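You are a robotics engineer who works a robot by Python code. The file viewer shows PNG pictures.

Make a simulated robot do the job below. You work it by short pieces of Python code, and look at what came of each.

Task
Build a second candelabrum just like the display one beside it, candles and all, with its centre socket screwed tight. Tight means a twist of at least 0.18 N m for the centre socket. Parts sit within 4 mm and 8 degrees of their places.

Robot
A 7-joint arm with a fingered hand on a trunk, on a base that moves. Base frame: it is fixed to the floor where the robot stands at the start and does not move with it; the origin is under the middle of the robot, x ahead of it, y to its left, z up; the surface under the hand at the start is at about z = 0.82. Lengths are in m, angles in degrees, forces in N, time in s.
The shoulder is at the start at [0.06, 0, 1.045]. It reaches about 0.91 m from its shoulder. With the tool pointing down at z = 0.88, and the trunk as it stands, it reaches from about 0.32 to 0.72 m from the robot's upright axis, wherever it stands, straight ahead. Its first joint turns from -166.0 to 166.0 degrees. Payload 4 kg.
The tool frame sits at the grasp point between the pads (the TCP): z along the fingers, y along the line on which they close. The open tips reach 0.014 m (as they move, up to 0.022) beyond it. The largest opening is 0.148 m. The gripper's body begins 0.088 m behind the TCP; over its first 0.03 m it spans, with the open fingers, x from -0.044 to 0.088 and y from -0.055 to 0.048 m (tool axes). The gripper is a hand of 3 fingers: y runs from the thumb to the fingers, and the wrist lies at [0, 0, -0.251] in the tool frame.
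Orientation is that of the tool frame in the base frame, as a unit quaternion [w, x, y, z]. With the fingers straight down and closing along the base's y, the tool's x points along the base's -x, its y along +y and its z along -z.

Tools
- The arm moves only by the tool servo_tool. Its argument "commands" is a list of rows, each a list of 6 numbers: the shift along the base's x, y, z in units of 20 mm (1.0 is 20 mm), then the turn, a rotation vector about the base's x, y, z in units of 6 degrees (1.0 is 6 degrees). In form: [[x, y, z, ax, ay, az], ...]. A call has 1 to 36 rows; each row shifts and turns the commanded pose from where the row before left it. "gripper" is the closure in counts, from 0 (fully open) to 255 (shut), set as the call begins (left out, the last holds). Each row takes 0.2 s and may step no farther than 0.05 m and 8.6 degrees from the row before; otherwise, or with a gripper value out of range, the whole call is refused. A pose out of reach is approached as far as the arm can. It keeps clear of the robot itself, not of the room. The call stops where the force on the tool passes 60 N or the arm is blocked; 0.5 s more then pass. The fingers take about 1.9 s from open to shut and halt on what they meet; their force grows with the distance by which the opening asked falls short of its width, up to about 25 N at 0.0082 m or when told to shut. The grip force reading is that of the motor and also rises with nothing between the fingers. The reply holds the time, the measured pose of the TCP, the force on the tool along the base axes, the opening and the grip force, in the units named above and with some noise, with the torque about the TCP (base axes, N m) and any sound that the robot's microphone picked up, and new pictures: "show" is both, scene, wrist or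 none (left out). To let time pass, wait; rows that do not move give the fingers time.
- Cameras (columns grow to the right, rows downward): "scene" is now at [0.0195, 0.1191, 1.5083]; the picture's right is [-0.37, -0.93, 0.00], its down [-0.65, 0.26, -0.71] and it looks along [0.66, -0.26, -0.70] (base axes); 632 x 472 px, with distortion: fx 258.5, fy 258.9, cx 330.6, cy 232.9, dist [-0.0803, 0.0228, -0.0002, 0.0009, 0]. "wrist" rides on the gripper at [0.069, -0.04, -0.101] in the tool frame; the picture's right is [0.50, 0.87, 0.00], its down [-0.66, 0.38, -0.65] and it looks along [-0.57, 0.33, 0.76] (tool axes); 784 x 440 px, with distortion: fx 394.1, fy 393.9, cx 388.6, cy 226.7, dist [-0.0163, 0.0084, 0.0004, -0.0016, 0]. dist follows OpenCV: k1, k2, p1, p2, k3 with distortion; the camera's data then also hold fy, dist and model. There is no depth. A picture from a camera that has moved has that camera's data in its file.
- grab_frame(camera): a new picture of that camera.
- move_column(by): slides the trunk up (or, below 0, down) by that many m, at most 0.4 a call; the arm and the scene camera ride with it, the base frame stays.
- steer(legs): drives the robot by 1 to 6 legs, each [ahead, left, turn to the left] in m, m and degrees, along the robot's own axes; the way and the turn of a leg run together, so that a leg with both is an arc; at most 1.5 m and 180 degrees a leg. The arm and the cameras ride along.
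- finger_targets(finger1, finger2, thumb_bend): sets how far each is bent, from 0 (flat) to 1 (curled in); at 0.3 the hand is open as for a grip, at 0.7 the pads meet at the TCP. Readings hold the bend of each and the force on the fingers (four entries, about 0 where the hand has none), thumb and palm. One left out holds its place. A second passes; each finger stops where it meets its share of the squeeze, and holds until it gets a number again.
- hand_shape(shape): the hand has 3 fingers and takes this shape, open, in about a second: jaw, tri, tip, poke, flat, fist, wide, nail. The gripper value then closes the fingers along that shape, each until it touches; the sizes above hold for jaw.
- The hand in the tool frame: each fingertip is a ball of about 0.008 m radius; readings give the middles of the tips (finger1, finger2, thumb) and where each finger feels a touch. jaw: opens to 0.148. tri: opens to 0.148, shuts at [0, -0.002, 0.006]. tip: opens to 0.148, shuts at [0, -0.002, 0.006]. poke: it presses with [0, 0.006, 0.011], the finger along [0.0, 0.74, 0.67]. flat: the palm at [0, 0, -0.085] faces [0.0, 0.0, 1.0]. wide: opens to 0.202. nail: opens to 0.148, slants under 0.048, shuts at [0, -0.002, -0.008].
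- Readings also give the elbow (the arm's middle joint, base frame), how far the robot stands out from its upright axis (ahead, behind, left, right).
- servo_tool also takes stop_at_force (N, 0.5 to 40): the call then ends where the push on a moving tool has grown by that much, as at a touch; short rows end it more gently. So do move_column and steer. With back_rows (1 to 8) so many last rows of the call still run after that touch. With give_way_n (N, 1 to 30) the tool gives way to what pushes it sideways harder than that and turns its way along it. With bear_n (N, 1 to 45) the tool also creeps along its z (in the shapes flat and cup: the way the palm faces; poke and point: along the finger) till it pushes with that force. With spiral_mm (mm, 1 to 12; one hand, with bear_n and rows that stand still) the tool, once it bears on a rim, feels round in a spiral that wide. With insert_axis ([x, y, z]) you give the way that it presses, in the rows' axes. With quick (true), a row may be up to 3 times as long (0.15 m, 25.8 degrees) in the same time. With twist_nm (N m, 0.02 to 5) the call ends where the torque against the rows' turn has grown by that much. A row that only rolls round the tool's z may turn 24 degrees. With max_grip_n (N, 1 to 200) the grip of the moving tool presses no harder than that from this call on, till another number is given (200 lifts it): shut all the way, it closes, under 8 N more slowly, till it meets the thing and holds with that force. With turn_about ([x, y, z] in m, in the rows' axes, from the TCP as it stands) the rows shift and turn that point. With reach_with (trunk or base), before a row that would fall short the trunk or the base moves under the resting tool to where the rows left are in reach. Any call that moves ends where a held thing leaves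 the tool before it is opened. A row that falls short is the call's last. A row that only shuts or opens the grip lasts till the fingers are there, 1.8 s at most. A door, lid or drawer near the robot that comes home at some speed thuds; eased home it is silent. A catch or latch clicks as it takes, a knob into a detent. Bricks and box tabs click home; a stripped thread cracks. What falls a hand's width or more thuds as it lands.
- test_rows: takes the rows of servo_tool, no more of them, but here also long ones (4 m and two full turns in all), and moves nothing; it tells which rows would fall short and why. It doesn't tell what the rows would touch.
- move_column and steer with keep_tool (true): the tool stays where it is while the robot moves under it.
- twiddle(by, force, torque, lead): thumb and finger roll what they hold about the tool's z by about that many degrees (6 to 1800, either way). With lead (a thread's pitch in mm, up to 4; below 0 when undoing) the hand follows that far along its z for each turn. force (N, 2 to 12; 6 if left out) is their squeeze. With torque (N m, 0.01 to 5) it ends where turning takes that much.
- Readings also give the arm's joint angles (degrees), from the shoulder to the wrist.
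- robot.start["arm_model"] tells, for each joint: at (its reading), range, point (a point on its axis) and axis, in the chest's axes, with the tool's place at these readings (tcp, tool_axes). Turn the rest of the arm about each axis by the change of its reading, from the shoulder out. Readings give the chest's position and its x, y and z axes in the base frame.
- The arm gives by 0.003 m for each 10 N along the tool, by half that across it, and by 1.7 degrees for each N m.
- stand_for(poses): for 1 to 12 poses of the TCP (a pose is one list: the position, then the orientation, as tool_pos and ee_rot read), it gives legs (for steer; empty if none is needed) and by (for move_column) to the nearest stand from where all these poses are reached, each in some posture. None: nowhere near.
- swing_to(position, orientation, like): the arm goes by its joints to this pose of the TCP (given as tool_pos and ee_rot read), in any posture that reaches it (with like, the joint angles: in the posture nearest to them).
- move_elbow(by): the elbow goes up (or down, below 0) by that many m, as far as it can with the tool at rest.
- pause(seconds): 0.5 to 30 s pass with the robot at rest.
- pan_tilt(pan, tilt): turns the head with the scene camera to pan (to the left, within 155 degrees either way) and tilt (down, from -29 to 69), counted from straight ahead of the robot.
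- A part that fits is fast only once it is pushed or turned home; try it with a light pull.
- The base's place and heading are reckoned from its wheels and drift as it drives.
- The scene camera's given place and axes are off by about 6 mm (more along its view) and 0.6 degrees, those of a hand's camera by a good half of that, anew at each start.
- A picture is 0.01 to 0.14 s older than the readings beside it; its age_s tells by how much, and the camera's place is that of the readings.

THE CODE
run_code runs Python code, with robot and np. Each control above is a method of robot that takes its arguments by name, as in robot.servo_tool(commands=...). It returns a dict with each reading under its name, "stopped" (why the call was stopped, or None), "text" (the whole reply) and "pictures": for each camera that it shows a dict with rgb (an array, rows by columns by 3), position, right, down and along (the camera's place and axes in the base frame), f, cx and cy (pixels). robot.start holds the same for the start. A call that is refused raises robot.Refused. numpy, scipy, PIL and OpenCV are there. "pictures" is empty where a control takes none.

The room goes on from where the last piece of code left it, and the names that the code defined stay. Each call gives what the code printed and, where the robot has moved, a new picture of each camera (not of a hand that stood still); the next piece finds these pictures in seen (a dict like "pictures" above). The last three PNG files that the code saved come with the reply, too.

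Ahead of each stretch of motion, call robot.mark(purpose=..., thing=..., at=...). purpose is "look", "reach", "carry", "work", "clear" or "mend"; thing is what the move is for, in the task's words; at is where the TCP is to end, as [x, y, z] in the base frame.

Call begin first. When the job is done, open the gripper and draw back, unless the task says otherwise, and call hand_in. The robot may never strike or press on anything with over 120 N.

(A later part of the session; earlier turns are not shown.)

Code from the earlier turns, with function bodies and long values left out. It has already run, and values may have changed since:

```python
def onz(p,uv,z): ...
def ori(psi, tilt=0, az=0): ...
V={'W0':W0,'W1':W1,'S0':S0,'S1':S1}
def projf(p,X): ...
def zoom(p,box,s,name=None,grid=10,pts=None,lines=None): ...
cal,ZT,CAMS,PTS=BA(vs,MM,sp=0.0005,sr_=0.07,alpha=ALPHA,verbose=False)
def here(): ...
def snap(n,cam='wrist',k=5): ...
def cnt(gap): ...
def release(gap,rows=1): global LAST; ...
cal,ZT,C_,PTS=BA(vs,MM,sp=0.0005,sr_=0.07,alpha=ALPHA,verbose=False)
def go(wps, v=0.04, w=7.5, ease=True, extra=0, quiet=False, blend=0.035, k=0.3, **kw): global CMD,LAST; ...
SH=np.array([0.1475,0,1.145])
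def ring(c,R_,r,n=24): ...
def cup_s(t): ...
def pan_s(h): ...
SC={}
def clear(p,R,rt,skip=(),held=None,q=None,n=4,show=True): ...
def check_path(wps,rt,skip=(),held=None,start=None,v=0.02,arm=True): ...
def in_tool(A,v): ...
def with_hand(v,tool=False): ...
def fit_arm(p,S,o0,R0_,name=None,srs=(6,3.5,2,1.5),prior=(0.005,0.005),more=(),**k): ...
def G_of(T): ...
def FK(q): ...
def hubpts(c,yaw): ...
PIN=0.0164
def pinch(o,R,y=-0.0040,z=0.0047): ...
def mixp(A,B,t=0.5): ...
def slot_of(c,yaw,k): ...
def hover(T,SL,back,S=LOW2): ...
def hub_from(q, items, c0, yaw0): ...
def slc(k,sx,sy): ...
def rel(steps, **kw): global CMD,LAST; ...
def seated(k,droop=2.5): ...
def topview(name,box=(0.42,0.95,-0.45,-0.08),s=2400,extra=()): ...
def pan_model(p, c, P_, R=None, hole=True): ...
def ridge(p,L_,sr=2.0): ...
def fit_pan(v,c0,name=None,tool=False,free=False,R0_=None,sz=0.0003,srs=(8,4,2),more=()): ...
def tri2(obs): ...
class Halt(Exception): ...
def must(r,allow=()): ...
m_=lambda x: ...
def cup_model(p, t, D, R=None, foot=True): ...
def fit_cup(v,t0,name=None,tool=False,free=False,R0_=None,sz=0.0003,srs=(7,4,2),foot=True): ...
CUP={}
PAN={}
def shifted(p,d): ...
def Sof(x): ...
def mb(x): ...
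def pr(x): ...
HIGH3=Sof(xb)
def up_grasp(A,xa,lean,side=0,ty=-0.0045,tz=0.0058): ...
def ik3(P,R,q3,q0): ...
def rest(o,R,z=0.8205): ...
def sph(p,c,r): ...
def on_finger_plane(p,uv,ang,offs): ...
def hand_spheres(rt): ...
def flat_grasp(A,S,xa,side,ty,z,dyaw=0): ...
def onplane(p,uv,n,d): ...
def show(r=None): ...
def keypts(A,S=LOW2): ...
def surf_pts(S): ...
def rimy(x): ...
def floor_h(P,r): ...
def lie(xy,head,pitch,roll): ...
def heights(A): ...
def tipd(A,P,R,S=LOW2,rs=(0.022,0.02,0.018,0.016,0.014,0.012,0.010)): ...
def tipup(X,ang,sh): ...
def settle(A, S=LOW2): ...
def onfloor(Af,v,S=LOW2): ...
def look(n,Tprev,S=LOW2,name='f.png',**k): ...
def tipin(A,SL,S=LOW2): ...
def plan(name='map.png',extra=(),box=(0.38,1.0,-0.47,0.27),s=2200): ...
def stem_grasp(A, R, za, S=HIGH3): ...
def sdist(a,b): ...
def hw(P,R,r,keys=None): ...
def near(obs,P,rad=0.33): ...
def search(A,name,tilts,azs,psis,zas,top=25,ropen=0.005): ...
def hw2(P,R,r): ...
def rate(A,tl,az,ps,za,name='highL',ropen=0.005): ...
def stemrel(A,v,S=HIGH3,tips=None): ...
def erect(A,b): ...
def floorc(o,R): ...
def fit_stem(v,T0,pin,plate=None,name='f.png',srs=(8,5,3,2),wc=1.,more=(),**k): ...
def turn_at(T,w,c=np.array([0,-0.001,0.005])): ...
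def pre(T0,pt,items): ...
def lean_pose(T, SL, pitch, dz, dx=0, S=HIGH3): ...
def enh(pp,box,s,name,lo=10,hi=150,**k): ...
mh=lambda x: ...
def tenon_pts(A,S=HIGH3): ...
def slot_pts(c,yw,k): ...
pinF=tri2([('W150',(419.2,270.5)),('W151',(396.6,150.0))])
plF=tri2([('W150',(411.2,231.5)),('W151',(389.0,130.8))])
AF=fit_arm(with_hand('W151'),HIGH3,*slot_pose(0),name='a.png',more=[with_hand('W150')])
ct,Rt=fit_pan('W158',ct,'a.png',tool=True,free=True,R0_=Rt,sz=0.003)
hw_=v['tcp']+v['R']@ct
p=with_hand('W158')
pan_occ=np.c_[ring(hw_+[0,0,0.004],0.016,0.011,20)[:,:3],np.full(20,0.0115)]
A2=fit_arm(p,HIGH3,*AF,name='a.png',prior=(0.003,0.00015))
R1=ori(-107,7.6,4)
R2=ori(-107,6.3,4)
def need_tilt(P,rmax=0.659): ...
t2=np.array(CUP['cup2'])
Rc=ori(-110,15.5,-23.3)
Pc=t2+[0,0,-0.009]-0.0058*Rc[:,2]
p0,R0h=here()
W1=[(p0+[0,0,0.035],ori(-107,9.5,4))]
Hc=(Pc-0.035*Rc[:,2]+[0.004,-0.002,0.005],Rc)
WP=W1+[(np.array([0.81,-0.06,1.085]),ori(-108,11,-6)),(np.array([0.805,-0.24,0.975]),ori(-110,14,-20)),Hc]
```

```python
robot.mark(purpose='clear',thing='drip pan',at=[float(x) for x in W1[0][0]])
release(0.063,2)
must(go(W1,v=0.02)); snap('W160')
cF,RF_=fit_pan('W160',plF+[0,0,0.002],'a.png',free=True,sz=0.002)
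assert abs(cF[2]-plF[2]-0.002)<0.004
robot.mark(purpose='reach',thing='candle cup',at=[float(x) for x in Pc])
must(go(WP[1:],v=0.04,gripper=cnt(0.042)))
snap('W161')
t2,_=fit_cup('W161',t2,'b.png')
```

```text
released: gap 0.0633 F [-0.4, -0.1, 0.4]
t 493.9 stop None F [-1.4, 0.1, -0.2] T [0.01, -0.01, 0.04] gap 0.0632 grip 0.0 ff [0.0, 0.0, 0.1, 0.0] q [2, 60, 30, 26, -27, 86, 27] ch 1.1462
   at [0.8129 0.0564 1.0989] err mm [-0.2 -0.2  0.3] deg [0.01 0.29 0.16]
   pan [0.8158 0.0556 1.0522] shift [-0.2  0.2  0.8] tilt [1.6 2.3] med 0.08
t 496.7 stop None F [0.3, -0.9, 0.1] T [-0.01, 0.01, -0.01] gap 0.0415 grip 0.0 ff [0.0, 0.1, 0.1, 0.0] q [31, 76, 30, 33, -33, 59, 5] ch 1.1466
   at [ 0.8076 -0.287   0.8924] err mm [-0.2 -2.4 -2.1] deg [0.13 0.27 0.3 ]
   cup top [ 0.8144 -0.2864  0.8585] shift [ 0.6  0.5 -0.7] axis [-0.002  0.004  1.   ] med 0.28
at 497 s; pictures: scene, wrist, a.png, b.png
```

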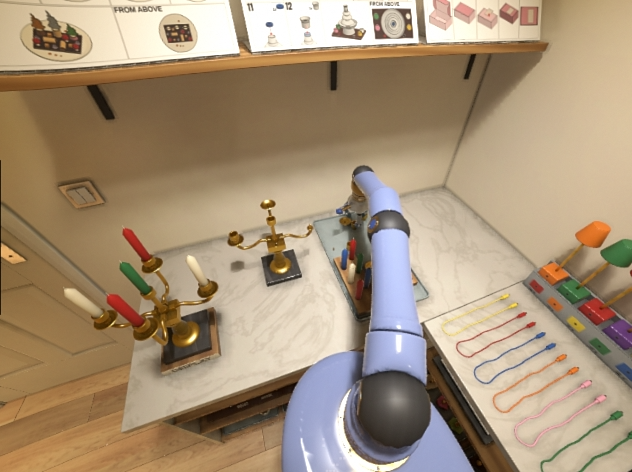

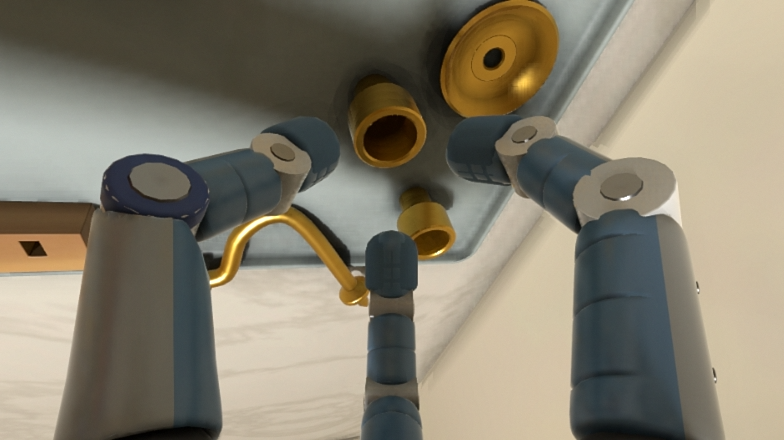

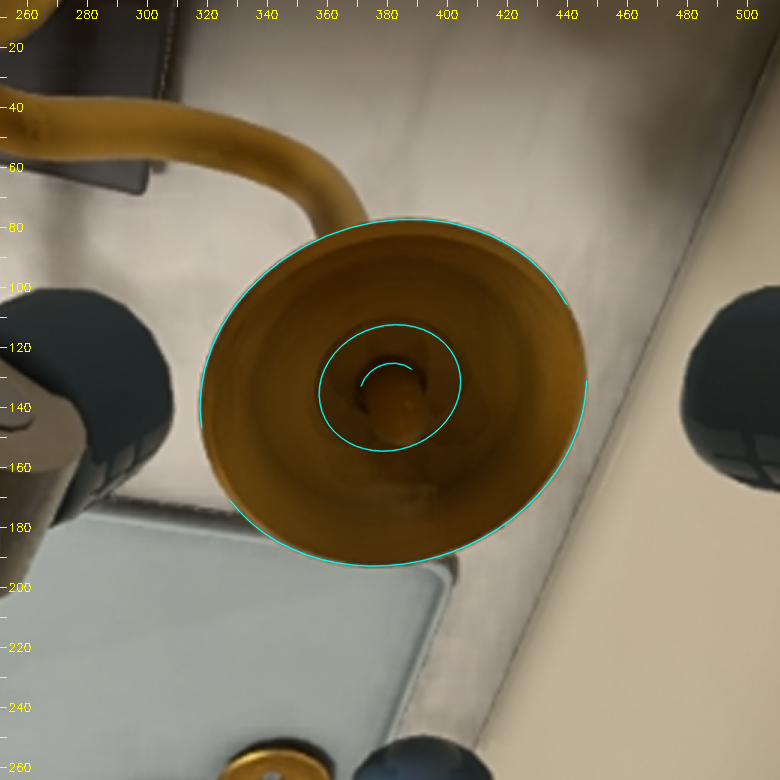

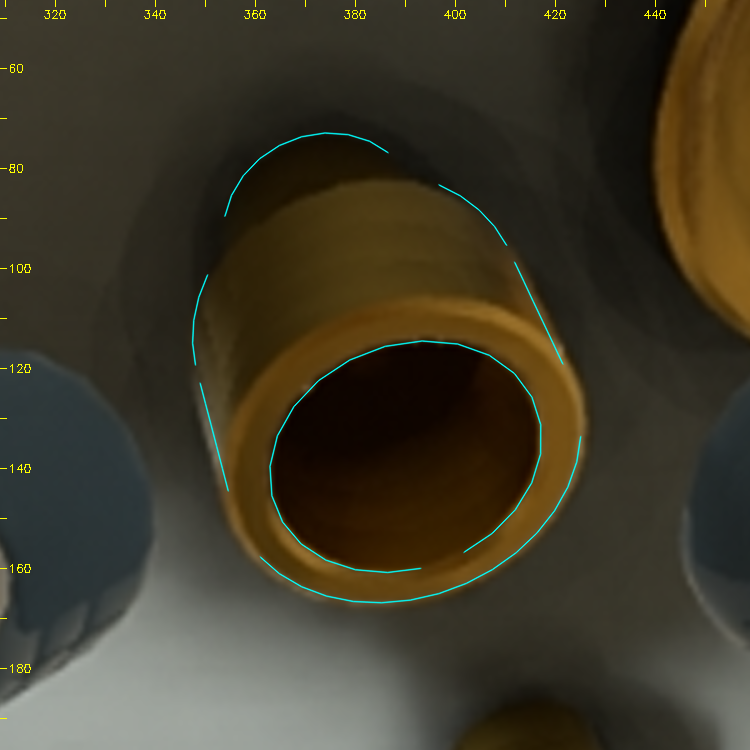

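```python
Pc=np.array([t2[0],t2[1],0.8505])-0.0058*Rc[:,2]
must(go([(Pc+[-0.001,0.0005,0.012],Rc),(Pc,Rc)],v=0.015,blend=0.005))
r=rel([([0,0,0],6)],gripper=cnt(0.017),max_grip_n=6); show()
snap('W162')
v=V['W162']; tt,Rt=in_tool((t2,np.eye(3)),'W162')
tt,Rt=fit_cup('W162',tt,'a.png',tool=True,free=True,R0_=Rt,sz=0.002); print(v['R']@Rt[:,2])
```

```text
t 497.9 stop None F [-0.1, 0.1, 0.4] T [0.0, 0.03, -0.01] gap 0.0415 grip 0.1 ff [0.1, 0.0, 0.0, 0.0] q [30, 82, 30, 28, -33, 57, 5] ch 1.1466
   at [ 0.8123 -0.2859  0.8547] err mm [-0.7 -0.1 -1.4] deg [ 0.1  -0.24 -0.23]
t 499.6 stop None F [-0.3, 0.6, -0.4] T [0.01, 0.02, -0.03] gap 0.0273 grip 6.1 ff [4.5, 4.8, 4.3, 0.0] q [30, 82, 30, 28, -33, 57, 5] ch 1.1466
   >> mean force: [-0.06, -0.14, 0.15]
   >> touch: [[0.0138, 0.0064, 0.0052], [-0.0115, 0.0079, 0.005], [0.0001, -0.0141, 0.0064]]
   at [ 0.8123 -0.2859  0.8549] moved mm [ 0.  -0.   0.2] asked [0. 0. 0.]
t 499.6 None z 0.855 F [-0.3, 0.6, -0.4] gap 0.0273 grip 6.1 [4.5, 4.8, 0.1, 0.1, 4.3, 0.0] 
    tips [[17.9, 10.7, 5.1], [-18.0, 10.1, 4.6], [0.3, -19.7, 5.5]] 
    touch [[13.8, 6.4, 5.2], [-11.5, 7.9, 5.0], [0.1, -14.1, 6.4]]
   cup top [ 0.0004  0.0025 -0.0036] shift [ 0.2 -0.5 -0.7] axis [ 0.002  0.187 -0.982] med 0.20
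[-0.0756  0.0429  0.9962]
at 500 s; pictures: scene, wrist, a.png
```

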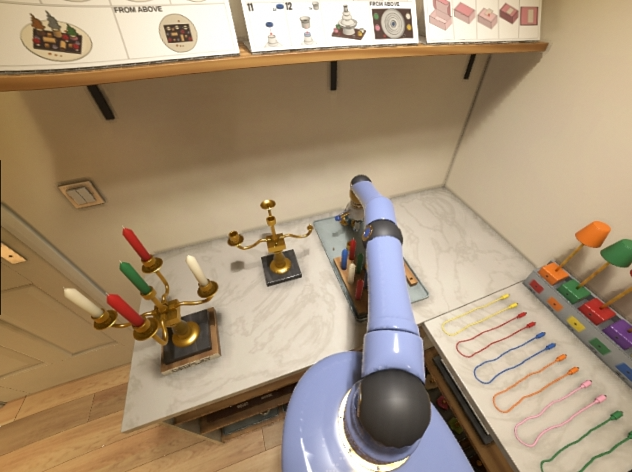

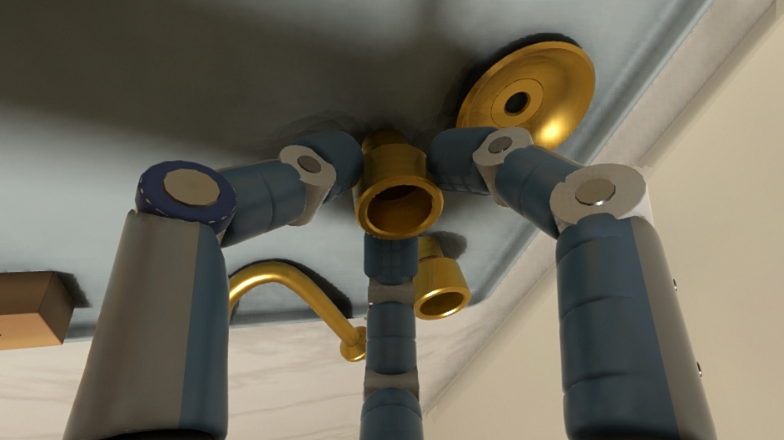

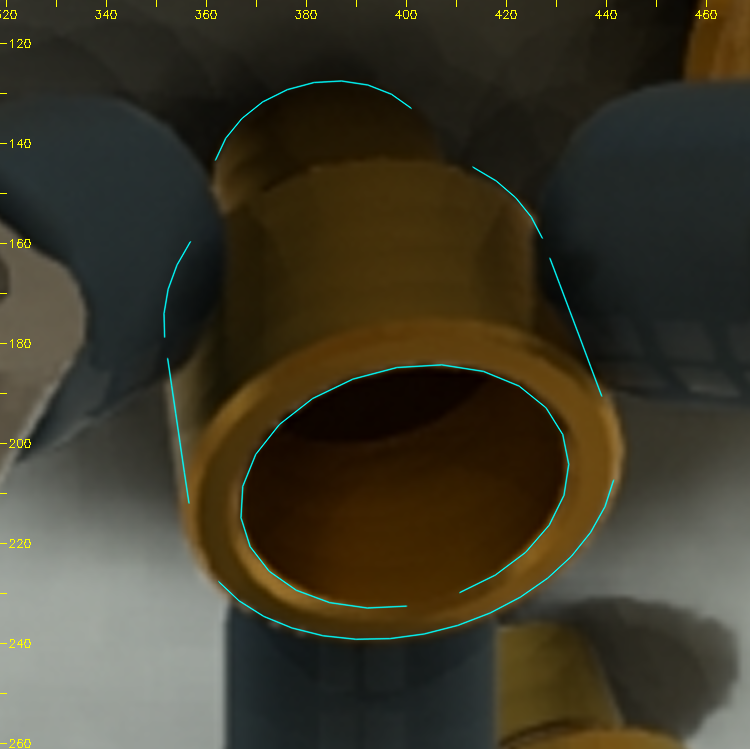

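```python
def cup_held(tt,Rt):
    a=Rt[:,2];return np.r_[[np.r_[tt-a*s,0.0145] for s in (0.004,0.010)],[np.r_[tt-a*s,0.009] for s in (0.02,0.0275)]]
foot=tt-0.0355*Rt[:,2]; footm=np.array([foot[0],foot[1]*0.6,foot[2]])
Rh=ori(-86,10.5,4); Ph=pinF+[0,0,0.008]-Rh@footm
print(Ph,need_tilt(Ph))
p0,R0h=here()
WP=[(p0+[-0.002,0.002,0.06],Rc),(np.array([0.812,-0.17,1.06]),ori(-101,13,-13)),(np.array([0.811,0.0,1.128]),ori(-89,11.5,1)),(Ph+[0,-0.003,0.012],ori(-86,11,4)),(Ph,Rh)]
check_path(WP,0.021,skip=('cup2',),held=cup_held(tt,Rt))
robot.mark(purpose='carry',thing='candle cup',at=[0.812,0.056,1.083])
must(go(WP,v=0.04)); show()
snap('W163')
tt,Rt=fit_cup('W163',tt,'a.png',tool=True,free=True,R0_=Rt,sz=0.002)
v=V['W163'];foot=tt-0.0355*Rt[:,2];print('axis',(v['R']@Rt[:,2]).round(3),'foot-pin',((v['tcp']+v['R']@foot-pinF)*1e3).round(1))
```

```text
[0.8129 0.0553 1.1061] (np.float64(10.0), np.float64(4.747854556206914))
   path rows 25 max reach 0.657 held/highL 4.1@24 held/floor 18.5@0 held/panF 22.0@24 thtip/highL 25.4@24 held/pan1 26.2@0 f1tip/highL 28.5@24 q6 max 82 q7 -3..0
t 502.9 stop None F [-1.3, 0.1, -0.8] T [0.0, -0.01, 0.0] gap 0.0272 grip 5.9 ff [4.6, 4.5, 3.9, 0.0] q [4, 58, 35, 32, -31, 83, 9] ch 1.1455
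   >> touch: [[0.0142, 0.0073, 0.0055], [-0.0125, 0.0076, 0.0051], [-0.0002, -0.014, 0.0059]]
   at [0.8118 0.0567 1.1085] err mm [-1.1  1.4  2.4] deg [-0.19 -0.29 -0.03]
t 502.9 None z 1.1083 F [-1.3, 0.1, -0.8] gap 0.0272 grip 5.9 [4.6, 4.5, 0.1, 0.0, 3.9, 0.0] 
    tips [[19.4, 9.8, 5.1], [-18.0, 10.1, 4.6], [0.3, -19.7, 5.5]] 
    touch [[14.2, 7.3, 5.5], [-12.5, 7.6, 5.1], [-0.2, -14.0, 5.9]]
   cup top [ 0.0007  0.0024 -0.0035] shift [ 0.3 -0.1  0.1] axis [ 0.007  0.164 -0.986] med 0.28
axis [-0.024  0.009  1.   ] foot-pin [-1.9  1.3 10. ]
at 503 s; pictures: scene, wrist, a.png
```

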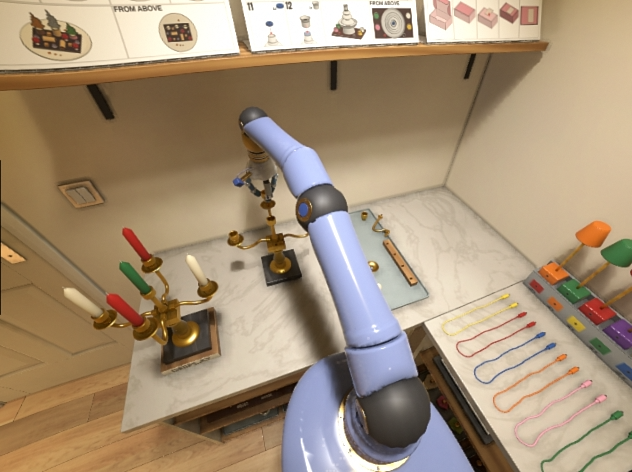

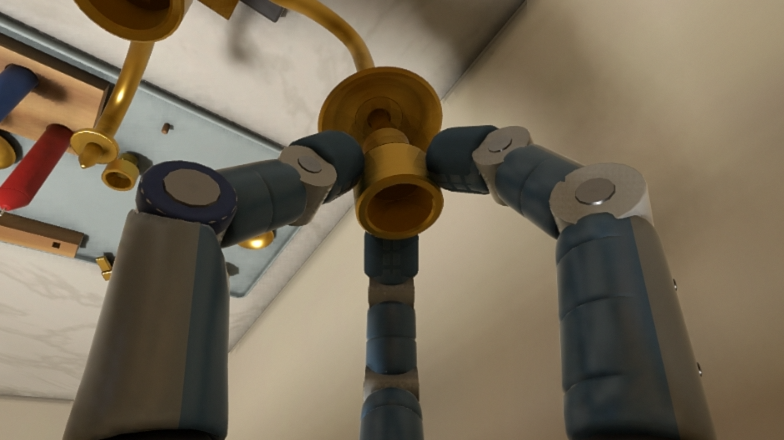

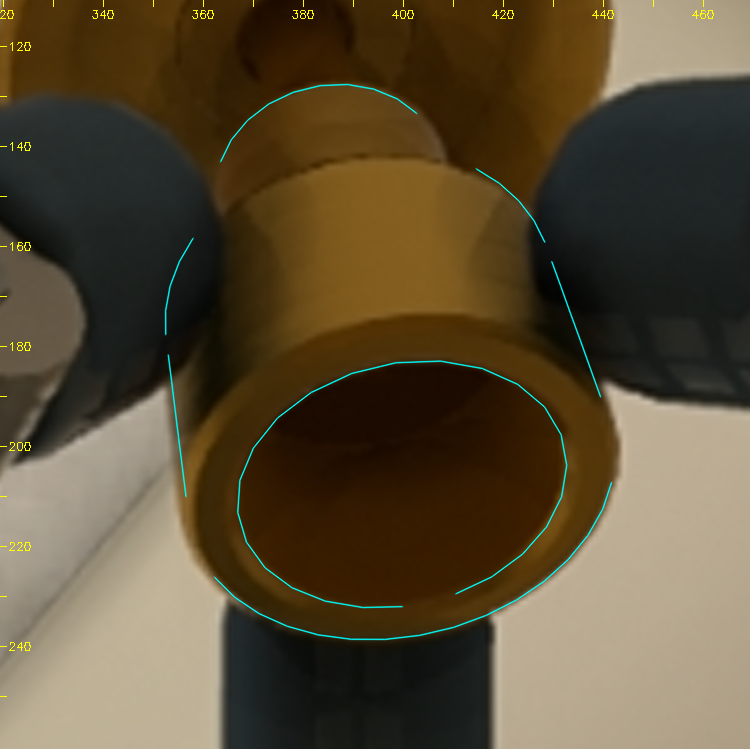

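```python
cF2,_=fit_pan('W163',cF,None,free=False,R0_=RF_,sz=0.0003)
tg=np.array([0.8161,0.0558,0])+0.6*np.r_[(cF2-cF)[:2],0]; print(tg)
R1=ori(-86,9.8,3);R2=ori(-86,9.2,3)
must(go([(tg+[0,0,1.070]-R1@foot,R1)],v=0.005,ease=False))
snap('W164');v=V['W164'];print('foot-tg',((v['tcp']+v['R']@foot-tg)*1e3).round(1))
r=go([(tg+[-0.0001,0,1.048]-R2@foot,R2)],v=0.004,ease=False,stop_at_force=3); show()
snap('W165');v=V['W165'];print('foot',v['tcp']+v['R']@foot)
tt2,Rt2=fit_cup('W165',tt,'a.png',tool=True,free=True,R0_=Rt,sz=0.002);print('top',v['tcp']+v['R']@tt2,v['R']@Rt2[:,2])
```

```text
pan [0.8166 0.0555 1.0519] shift [ 0.8 -0.2 -0.2] tilt [0. 0.] med 0.15
[0.8166 0.0557 0.    ]
t 503.8 stop None F [0.1, 0.4, 0.1] T [-0.02, -0.03, -0.04] gap 0.0268 grip 5.8 ff [4.7, 4.1, 3.7, 0.1] q [2, 60, 34, 27, -31, 86, 8] ch 1.1455
   >> touch: [[0.0138, 0.0067, 0.0054], [-0.0119, 0.0082, 0.005], [0.0, -0.0143, 0.0065]]
   at [0.8148 0.0561 1.102 ] err mm [0.2 0.8 0.4] deg [-0.11 -0.12  0.02]
foot-tg [   0.3    0.8 1070.4]
t 505.7 stop stopped in row 6: the force on the tool changed by as much as was asked; the commanded pose now lies on the row's line, as far along as the tool got F [0.0, 0.3, -0.1] T [-0.01, 0.01, 0.02] gap 0.0263 grip 6.1 ff [5.1, 4.9, 4.2, 0.1] q [3, 60, 34, 30, -31, 83, 8] ch 1.1454
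   >> touch: [[0.0139, 0.008, 0.0049], [-0.0117, 0.0083, 0.0046], [0.0005, -0.0132, 0.0063]]
   >> stopped in row 6: the force on the tool changed by as much as was asked; the commanded pose now lies on the row's line, as far along as the tool got
   at [0.816  0.0559 1.0829] err mm [1.2 0.7 3.3] deg [ 0.14 -0.17 -0.18]
t 505.7 stopped in row 6: the force on the tool changed by as much as was asked; the commanded pose now lies on the row's line, as far along as the tool got z 1.0827 F [0.0, 0.3, -0.1] gap 0.0263 grip 6.1 [5.1, 4.9, 0.1, 0.0, 4.2, 0.1] 
    tips [[18.5, 11.1, 5.2], [-18.0, 10.0, 6.1], [0.4, -18.8, 5.2]] 
    touch [[13.9, 8.0, 4.9], [-11.7, 8.3, 4.6], [0.5, -13.2, 6.3]]
foot [0.8178 0.0564 1.0513]
   cup top [ 0.001   0.0029 -0.0045] shift [ 0.4  0.5 -1. ] axis [-0.014  0.179 -0.984] med 0.26
top [0.8181 0.0571 1.0879] [ 0.0167 -0.0123  0.9998]
at 506 s; pictures: scene, wrist, a.png
```

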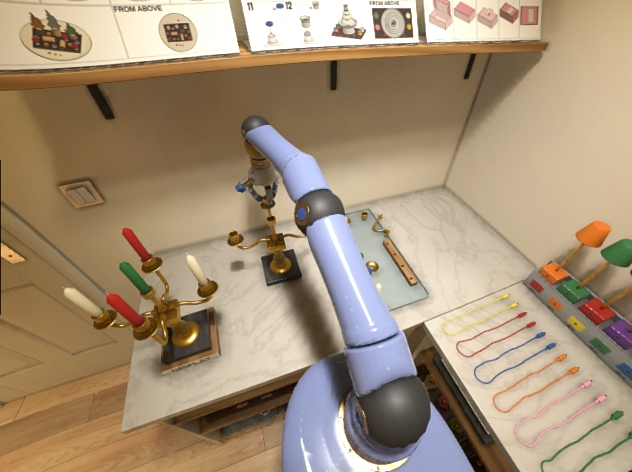

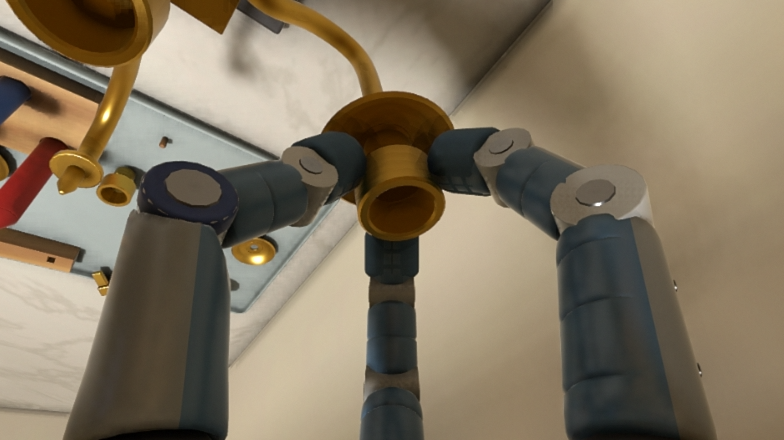

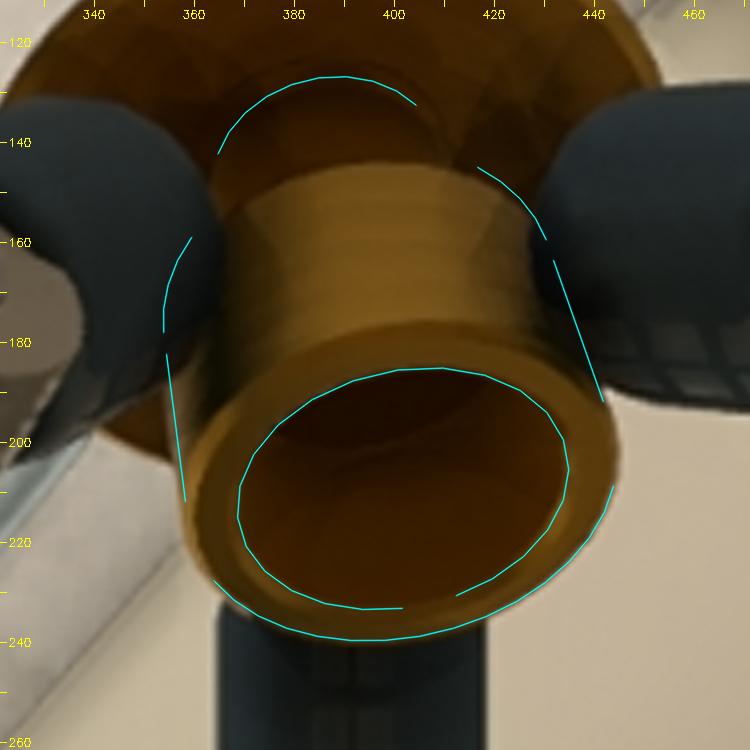

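```python
cupF=np.array([0.8170,0.0562,1.0878]); SC['cupF']=cup_s(cupF); SC.pop('cup2',None)
c4=np.array(PAN['pan4']);print(c4)
P4=np.r_[c4[:2],0.8385]
pinR=np.array([0.710,-0.056,1.003+PIN])
for ps in range(-260,60,10):
    a=min(clear(P4+[0,0,dz],ori(ps),0.040,skip=('pan4',),show=False)[j] for dz in (0.002,0.02,0.04,0.07) for j in range(12) if clear.__name__ and True) if False else None
    res=[]
    for dz in (0.0,0.03,0.06):
        res+=[x for x in clear(P4+[0,0,dz],ori(ps),0.040,skip=('pan4',),show=False) if x[2]!='floor'][:1]
    b=clear(pinR+[0,0,-0.003],ori(ps),0.040,skip=('low2',),show=False)[0]
    a=min(res);print(ps,'%.1f %s/%s'%(a[0]*1e3,a[1],a[2]),'| %.1f %s/%s'%(b[0]*1e3,b[1],b[2]))
```

```text
[ 0.5842 -0.2612  0.8268]
-260 5.8 f2/block | 64.8 f2/socket
-250 10.8 palm/green | 64.8 th/panF
-240 10.6 palm/green | 58.8 th/panF
-230 10.8 th/block | 55.4 th/panF
-220 6.0 th/block | 52.4 th/socket
-210 2.2 th/block | 43.9 th/socket
-200 -4.4 th/green | 37.8 th/socket
-190 -13.0 th/green | 34.6 th/socket
-180 -12.2 th/green | 35.2 th/socket
-170 -11.7 cam/redB | 39.1 th/socket
-160 -6.9 cam/redB | 46.1 th/socket
-150 4.2 th/block | 45.5 cam/socket
-140 0.5 cam/green | 38.7 cam/socket
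-130 -5.8 cam/green | 35.4 cam/socket
-120 -5.1 cam/green | 35.9 cam/socket
-110 1.8 cam/green | 40.3 cam/socket
-100 3.0 f1/block | 48.0 cam/socket
-90 -7.3 cam/blue1 | 43.9 f1/socket
-80 -16.6 cam/blue1 | 37.8 f1/socket
-70 -13.0 f1/green | 34.6 f1/socket
-60 -12.2 f1/green | 35.2 f1/socket
-50 -4.1 f1/block | 39.1 f1/socket
-40 -2.0 f1/block | 46.1 f1/socket
-30 1.3 f1/block | 54.8 f1/socket
-20 5.8 f1/block | 64.8 f1/socket
-10 10.4 palm/green | 64.8 f2/panF
0 11.5 palm/green | 58.8 f2/panF
10 8.1 f2/block | 55.4 f2/panF
20 3.0 f2/block | 52.4 f2/socket
30 -0.7 f2/block | 43.9 f2/socket
40 -4.4 f2/green | 37.8 f2/socket
50 -13.0 f2/green | 34.6 f2/socket
at 506 s; pictures: none, as the robot has not moved
```

```python
p0,R0h=here()
W1=[(p0+[-0.002,0,0.033],ori(-84,11.5,3))]
R4=ori(-6); H4=(P4+[0,-0.002,0.05],R4)
WP=[(np.array([0.76,-0.06,1.11]),ori(-66,6,-5)),(np.array([0.60,-0.262,1.03]),ori(-12)),(P4+[0,-0.006,0.12],R4),H4]
check_path(W1,0.029,skip=());check_path(WP,0.040,start=W1[0])
robot.mark(purpose='clear',thing='candle cup',at=[float(x) for x in W1[0][0]])
release(0.044,2)
must(go(W1,v=0.02)); snap('W166')
cupF,RcF=fit_cup('W166',cupF,'a.png',free=True,sz=0.001)
```

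```text
path rows 2 max reach 0.656 thtip/cupF 7.6@0 f1tip/cupF 8.4@0 f2tip/cupF 9.0@0 th/cupF 11.7@0 f1/cupF 13.9@0 f2/cupF 14.5@0 q6 max 82 q7 0..0
   path rows 27 max reach 0.650 f1tip/cupF 14.3@1 f1/blue1 17.0@26 f1/cupF 17.9@2 f2/redB 23.8@26 f1tip/highL 32.4@1 palm/green 34.6@26 q6 max 80 q7 -115..-4
released: gap 0.0453 F [0.4, 0.0, 0.1]
t 508.3 stop None F [0.4, 1.1, 0.6] T [0.03, 0.0, 0.02] gap 0.045 grip 0.0 ff [0.0, 0.1, 0.1, 0.0] q [4, 58, 34, 30, -30, 84, 6] ch 1.1455
   at [0.8136 0.0554 1.1168] err mm [-0.4 -0.5  0.9] deg [0.08 0.16 0.05]
   cup top [0.8184 0.0556 1.0856] shift [ 1.4 -0.6 -2.2] axis [-0.01   0.027  1.   ] med 0.21
at 508 s; pictures: scene, wrist, a.png
```

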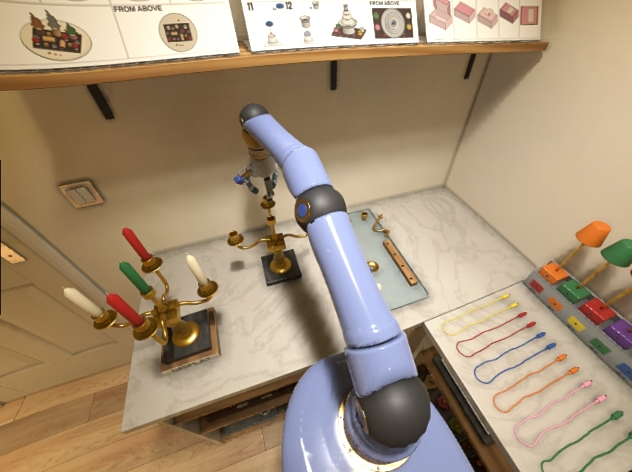

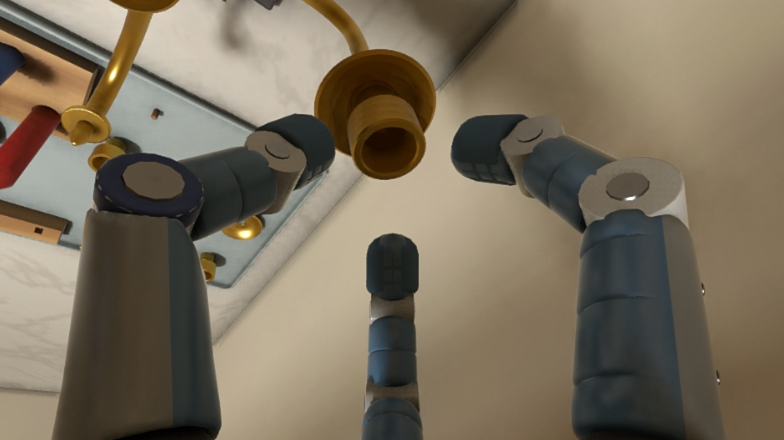

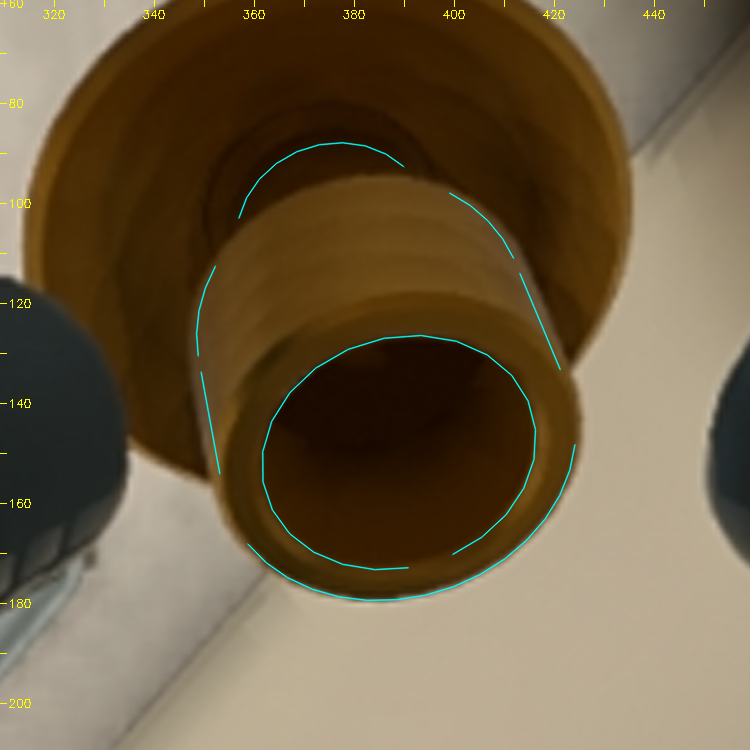

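```python
cupF=np.array([0.8174,0.0560,1.0872]); SC['cupF']=cup_s(cupF)
WP=[(np.array([0.79,0.02,1.125]),ori(-79,10,0))]+WP
check_path(WP,0.040)
robot.mark(purpose='reach',thing='drip pan',at=[float(x) for x in P4])
must(go(WP,v=0.04,gripper=cnt(0.064)))
snap('W167')
c4,_=fit_pan('W167',c4,'a.png')
```

```text
path rows 27 max reach 0.649 f1/blue1 17.0@26 f1tip/cupF 22.5@0 f2/redB 23.8@26 f1/cupF 27.1@2 palm/green 34.6@26 f1tip/blue1 38.4@26 q6 max 80 q7 -115..-3
t 511.7 stop None F [-0.1, 0.0, -0.1] T [0.01, -0.03, 0.01] gap 0.0634 grip 0.1 ff [0.0, 0.1, 0.0, 0.1] q [59, 54, 42, 92, -44, 51, -84] ch 1.1452
   at [ 0.5837 -0.2639  0.8879] err mm [-0.4 -0.7 -0.6] deg [ 0.22 -0.04  0.11]
   pan [ 0.5859 -0.2592  0.8268] shift [ 1.7  2.  -0. ] tilt [-0.  0.] med 0.08
at 512 s; pictures: scene, wrist, a.png
```

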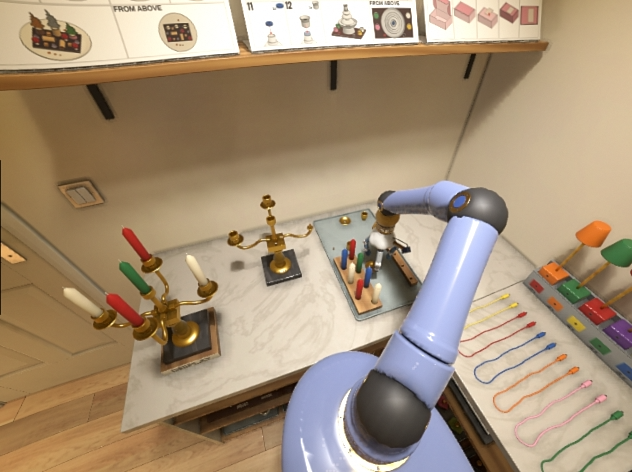

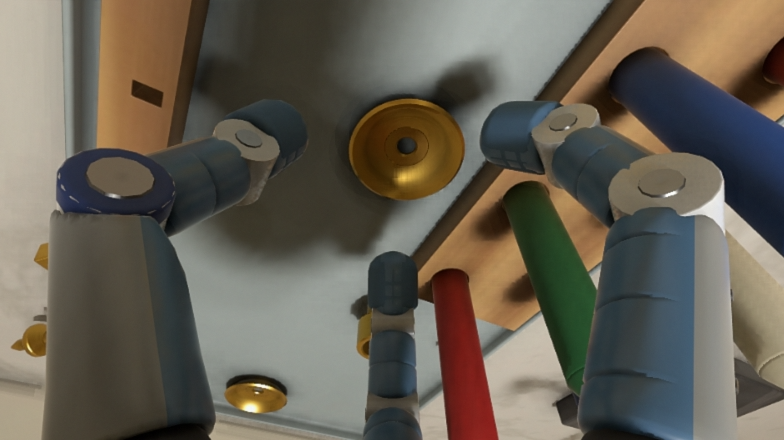

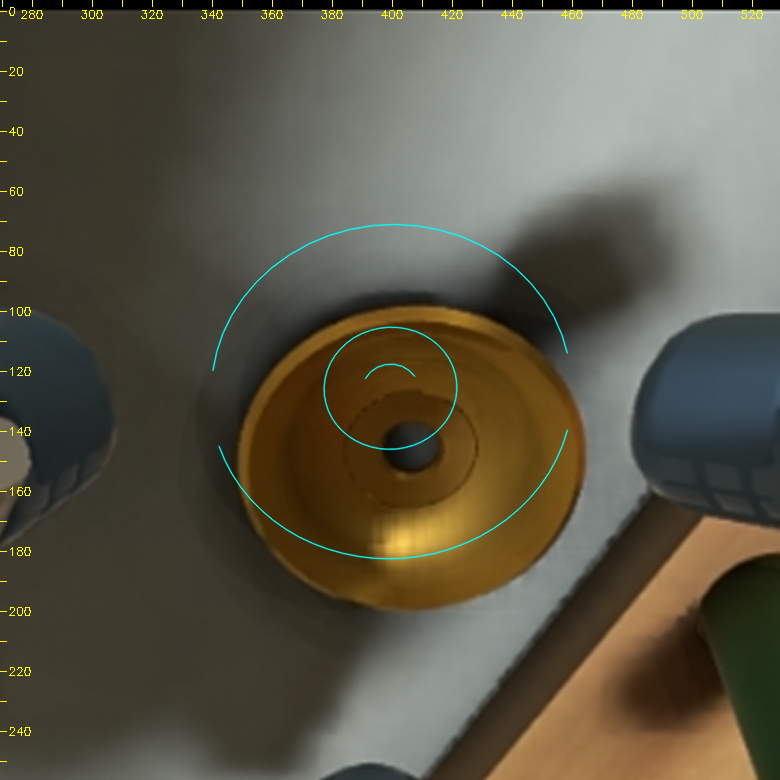

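```python
c4,_=fit_pan('W167',onz(CAMS['W167'],(406.5,145.5),0.8264),'a.png')
p=CAMS['W167']
print(PTS.keys())
pts=np.concatenate([projf(p,SC[k][:,:3]) for k in ('green','redB','blue1','block','rack','cup4')])
zoom(p,(0,0,784,440),2,'b.png',pts=pts)
SC['pan4']=pan_s(c4)
for ps in range(-30,25,5):
  for dy in (0,-0.004):
    P=np.r_[c4[:2],0.8385]+[0,dy,0];res=[]
    for dz in (0.0,0.03,0.05): res+=[x for x in clear(P+[0,0,dz],ori(ps),0.040,skip=('pan4',),show=False) if x[2]!='floor'][:3]
    res.sort();print(ps,dy,' '.join('%.1f %s/%s'%(a[0]*1e3,a[1],a[2]) for a in res[:4]))
```

```text
pan [ 0.5949 -0.2513  0.8256] shift [ 1.3  0.4 -0.8] tilt [-0.   0.2] med 0.17
dict_keys(['vase', 'ball', 'slot1', 'slot3', 'hub', 'pan4', 'pan3', 'pan2', 'cup4', 'cup2', 'csock', 'white1', 'redA', 'white2', 'blue1', 'blue2', 'green', 'rackc', 'blkn', 'blkf', 'cup1', 'redB', 'pan1', 'cup3', 'tipL', 'tenL1', 'tenL2', 'rodN', 'rodL', 'rodR', 'baseC', 'rodtip', 'baseFR', 'baseFL', 'hubtop', 'hubk0', 'hubk1', 'hubk2', 'hubk3'])
-30 0 -7.5 f1/block -2.9 f1tip/block 1.4 palm/green 3.6 f1/green
-30 -0.004 -4.2 f1/block 0.9 f1tip/block 5.1 palm/green 5.6 f1/green
-25 0 -5.4 f1/block -1.0 f1tip/block 0.8 palm/green 8.2 f1/green
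-25 -0.004 -2.2 f1/block 2.9 f1tip/block 4.6 palm/green 10.5 f1/green
-20 0 -3.3 f1/block 0.8 palm/green 1.3 f1tip/block 12.0 f1/blue1
-20 -0.004 0.2 f1/block 4.6 palm/green 5.3 f1tip/block 14.0 f1/blue1
-15 0 -0.8 f1/block 1.4 palm/green 3.7 f1tip/block 10.4 f1/blue1
-15 -0.004 2.8 f1/block 5.2 palm/green 7.6 f1tip/block 12.9 f1/blue1
-10 0 1.6 palm/green 1.9 f1/block 6.4 f1tip/block 10.1 f1/blue1
-10 -0.004 5.3 palm/green 5.7 f1/block 10.3 f1tip/block 13.0 f1/blue1
-5 0 0.9 palm/green 5.1 f1/block 7.9 f2/block 8.3 f2/redB
-5 -0.004 4.6 palm/green 8.8 f1/block 11.7 f2/block 12.2 f2/redB
0 0 0.7 palm/green 4.4 f2/redB 4.4 f2/redB 4.6 f2/block
0 -0.004 4.6 palm/green 8.2 f2/redB 8.2 f2/redB 8.3 f2/block
5 0 1.2 palm/green 1.4 f2/redB 1.4 f2/redB 1.5 f2/block
5 -0.004 5.0 f2/redB 5.0 f2/redB 5.0 palm/green 5.2 f2/block
10 0 -1.2 f2/block -0.2 f2/redB -0.2 f2/redB 0.2 f2/redB
10 -0.004 2.3 f2/block 2.9 f2/redB 3.0 f2/redB 3.3 f2/redB
15 0 -3.7 f2/block -0.1 f2/redB -0.1 f2/redB 0.3 f2/redB
15 -0.004 -0.3 f2/block 2.4 f2/redB 2.4 f2/redB 2.8 f2/redB
20 0 -5.8 f2/block -1.3 f2tip/block 0.7 palm/green 1.6 f2/redB
20 -0.004 -2.6 f2/block 2.6 f2tip/block 3.4 f2/redB 3.4 f2/redB
at 512 s; pictures: a.png, b.png
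```

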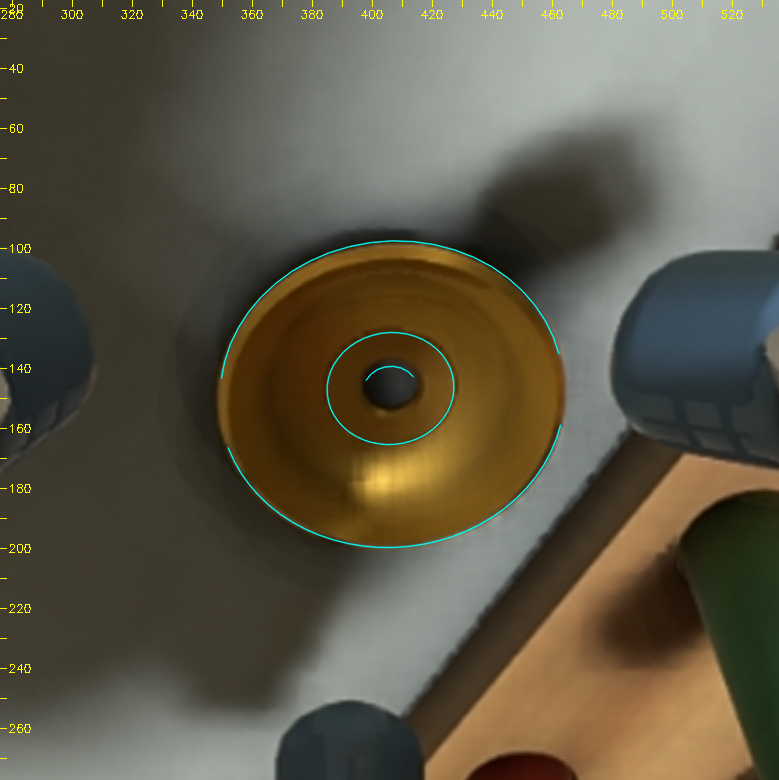

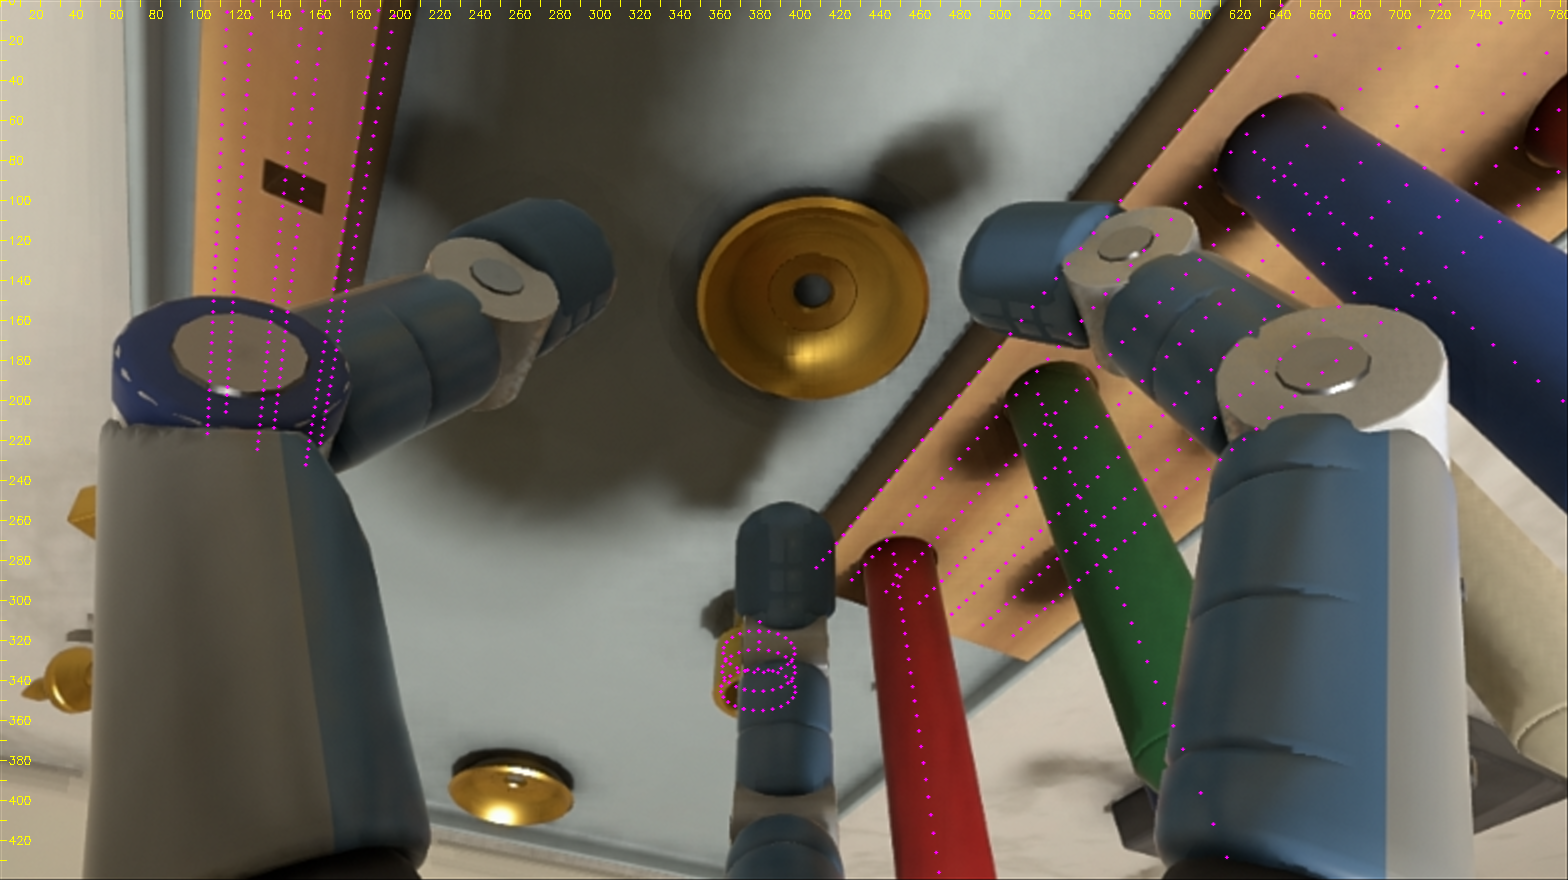

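```python
R4=ori(-5); P4=np.r_[c4[:2]-0.009*np.array([np.cos(np.radians(85)),np.sin(np.radians(85))]),0.8385]
WP=[(P4+[0,0,0.025],R4),(P4+[0,0,0.005],R4)]
check_path(WP+[(P4,R4)],0.0415)
must(go(WP,v=0.018,blend=0.008,gripper=cnt(0.0675)))
snap('W168');c4,_=fit_pan('W168',c4,None);print(here()[0]-c4)
r=go([(P4+[0,0,-0.004],R4)],v=0.003,ease=False,stop_at_force=2.5); show()
```

```text
path rows 3 max reach 0.520 thtip/floor -0.8@2 f1tip/floor -0.8@2 f2tip/floor -0.8@2 f1/floor 3.4@2 f2/floor 3.4@2 f1tip/pan4 3.4@2 q6 max 41 q7 -114..-109
t 512.9 stop None F [-0.6, -0.4, -0.6] T [0.01, 0.03, 0.02] gap 0.0672 grip 0.0 ff [0.0, 0.0, 0.0, 0.1] q [57, 60, 40, 89, -48, 49, -83] ch 1.1469
   at [ 0.5946 -0.2611  0.8427] err mm [ 0.5 -0.8 -0.8] deg [0.24 0.22 0.03]
   pan [ 0.5961 -0.2512  0.8261] shift [1.2 0.1 0.5] tilt [0.  0.1] med 0.27
[-0.0015 -0.0099  0.0166]
t 514.1 stop stopped in row 3: the force on the tool changed by as much as was asked; the commanded pose now lies on the row's line, as far along as the tool got F [0.2, -0.9, 1.9] T [-0.02, -0.03, 0.0] gap 0.0676 grip 0.0 ff [0.0, 0.9, 0.5, 0.1] q [56, 60, 40, 89, -48, 48, -83] ch 1.1469
   >> touch: [-, [-0.036, 0.0205, 0.0153], [-0.0001, -0.0451, 0.0144]]
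   >> stopped in row 3: the force on the tool changed by as much as was asked; the commanded pose now lies on the row's line, as far along as the tool got
   at [ 0.5946 -0.2612  0.8383] err mm [ 0.5 -0.9  3.8] deg [ 0.09  0.02 -0.  ]
t 514.1 stopped in row 3: the force on the tool changed by as much as was asked; the commanded pose now lies on the row's line, as far along as the tool got z 0.8382 F [0.2, -0.9, 1.9] gap 0.0676 grip 0.0 [0.0, 0.9, 0.0, 0.0, 0.5, 0.1] 
    tips [[35.7, 20.6, 6.1], [-36.9, 21.1, 5.8], [0.1, -42.6, 4.8]] 
    touch [None, [-36.0, 20.5, 15.3], [-0.1, -45.1, 14.4]]
at 514 s; pictures: scene, wrist
```

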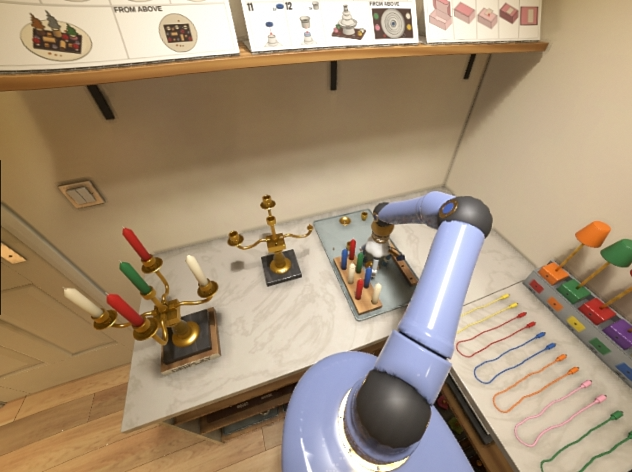

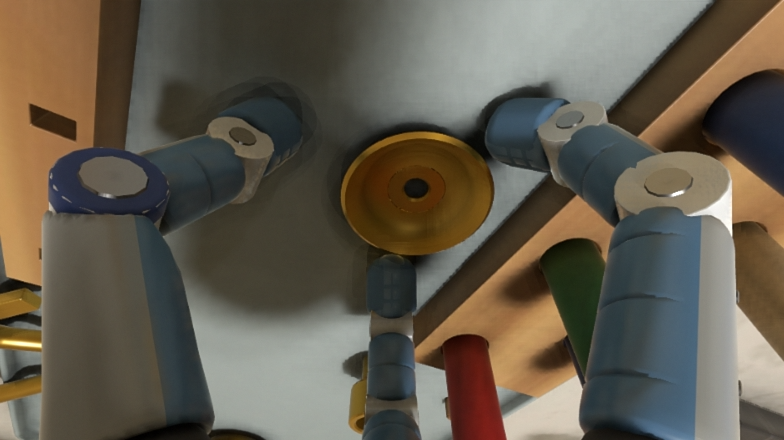

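```python
r=rel([([0,0,-0.0007],1),([0,0,0],8)],gripper=cnt(0.041),max_grip_n=4); show()
snap('W169')
ct,Rt=fit_pan('W169',np.array([0,0.001,0.013]),'a.png',tool=True,free=True,R0_=np.diag([1.,-1,-1]),sz=0.003)
```

```text
t 516.0 stop None F [0.7, 0.7, 0.9] T [0.05, -0.02, 0.02] gap 0.0513 grip 3.1 ff [2.6, 3.3, 0.2, 0.1] q [56, 60, 40, 89, -48, 48, -82] ch 1.1469
   >> mean force: [0.34, 0.54, 1.41]
   >> touch: [[0.0239, 0.0135, 0.0049], [-0.0245, 0.0152, 0.0063], -]
   at [ 0.594  -0.2595  0.8376] moved mm [-0.6  1.7 -0.7] asked [ 0.   0.  -0.7]
t 516.0 None z 0.8375 F [0.7, 0.7, 0.9] gap 0.0513 grip 3.1 [2.6, 3.3, 0.0, 0.0, 0.2, 0.1] 
    tips [[30.1, 16.2, 5.1], [-29.1, 15.2, 4.7], [-1.0, -30.2, 5.5]] 
    touch [[23.9, 13.5, 4.9], [-24.5, 15.2, 6.3], None]
   pan [-0.0002  0.0043  0.0114] shift [-0.2  3.3 -1.6] tilt [-1.2 -1. ] med 0.18
at 516 s; pictures: scene, wrist, a.png
```

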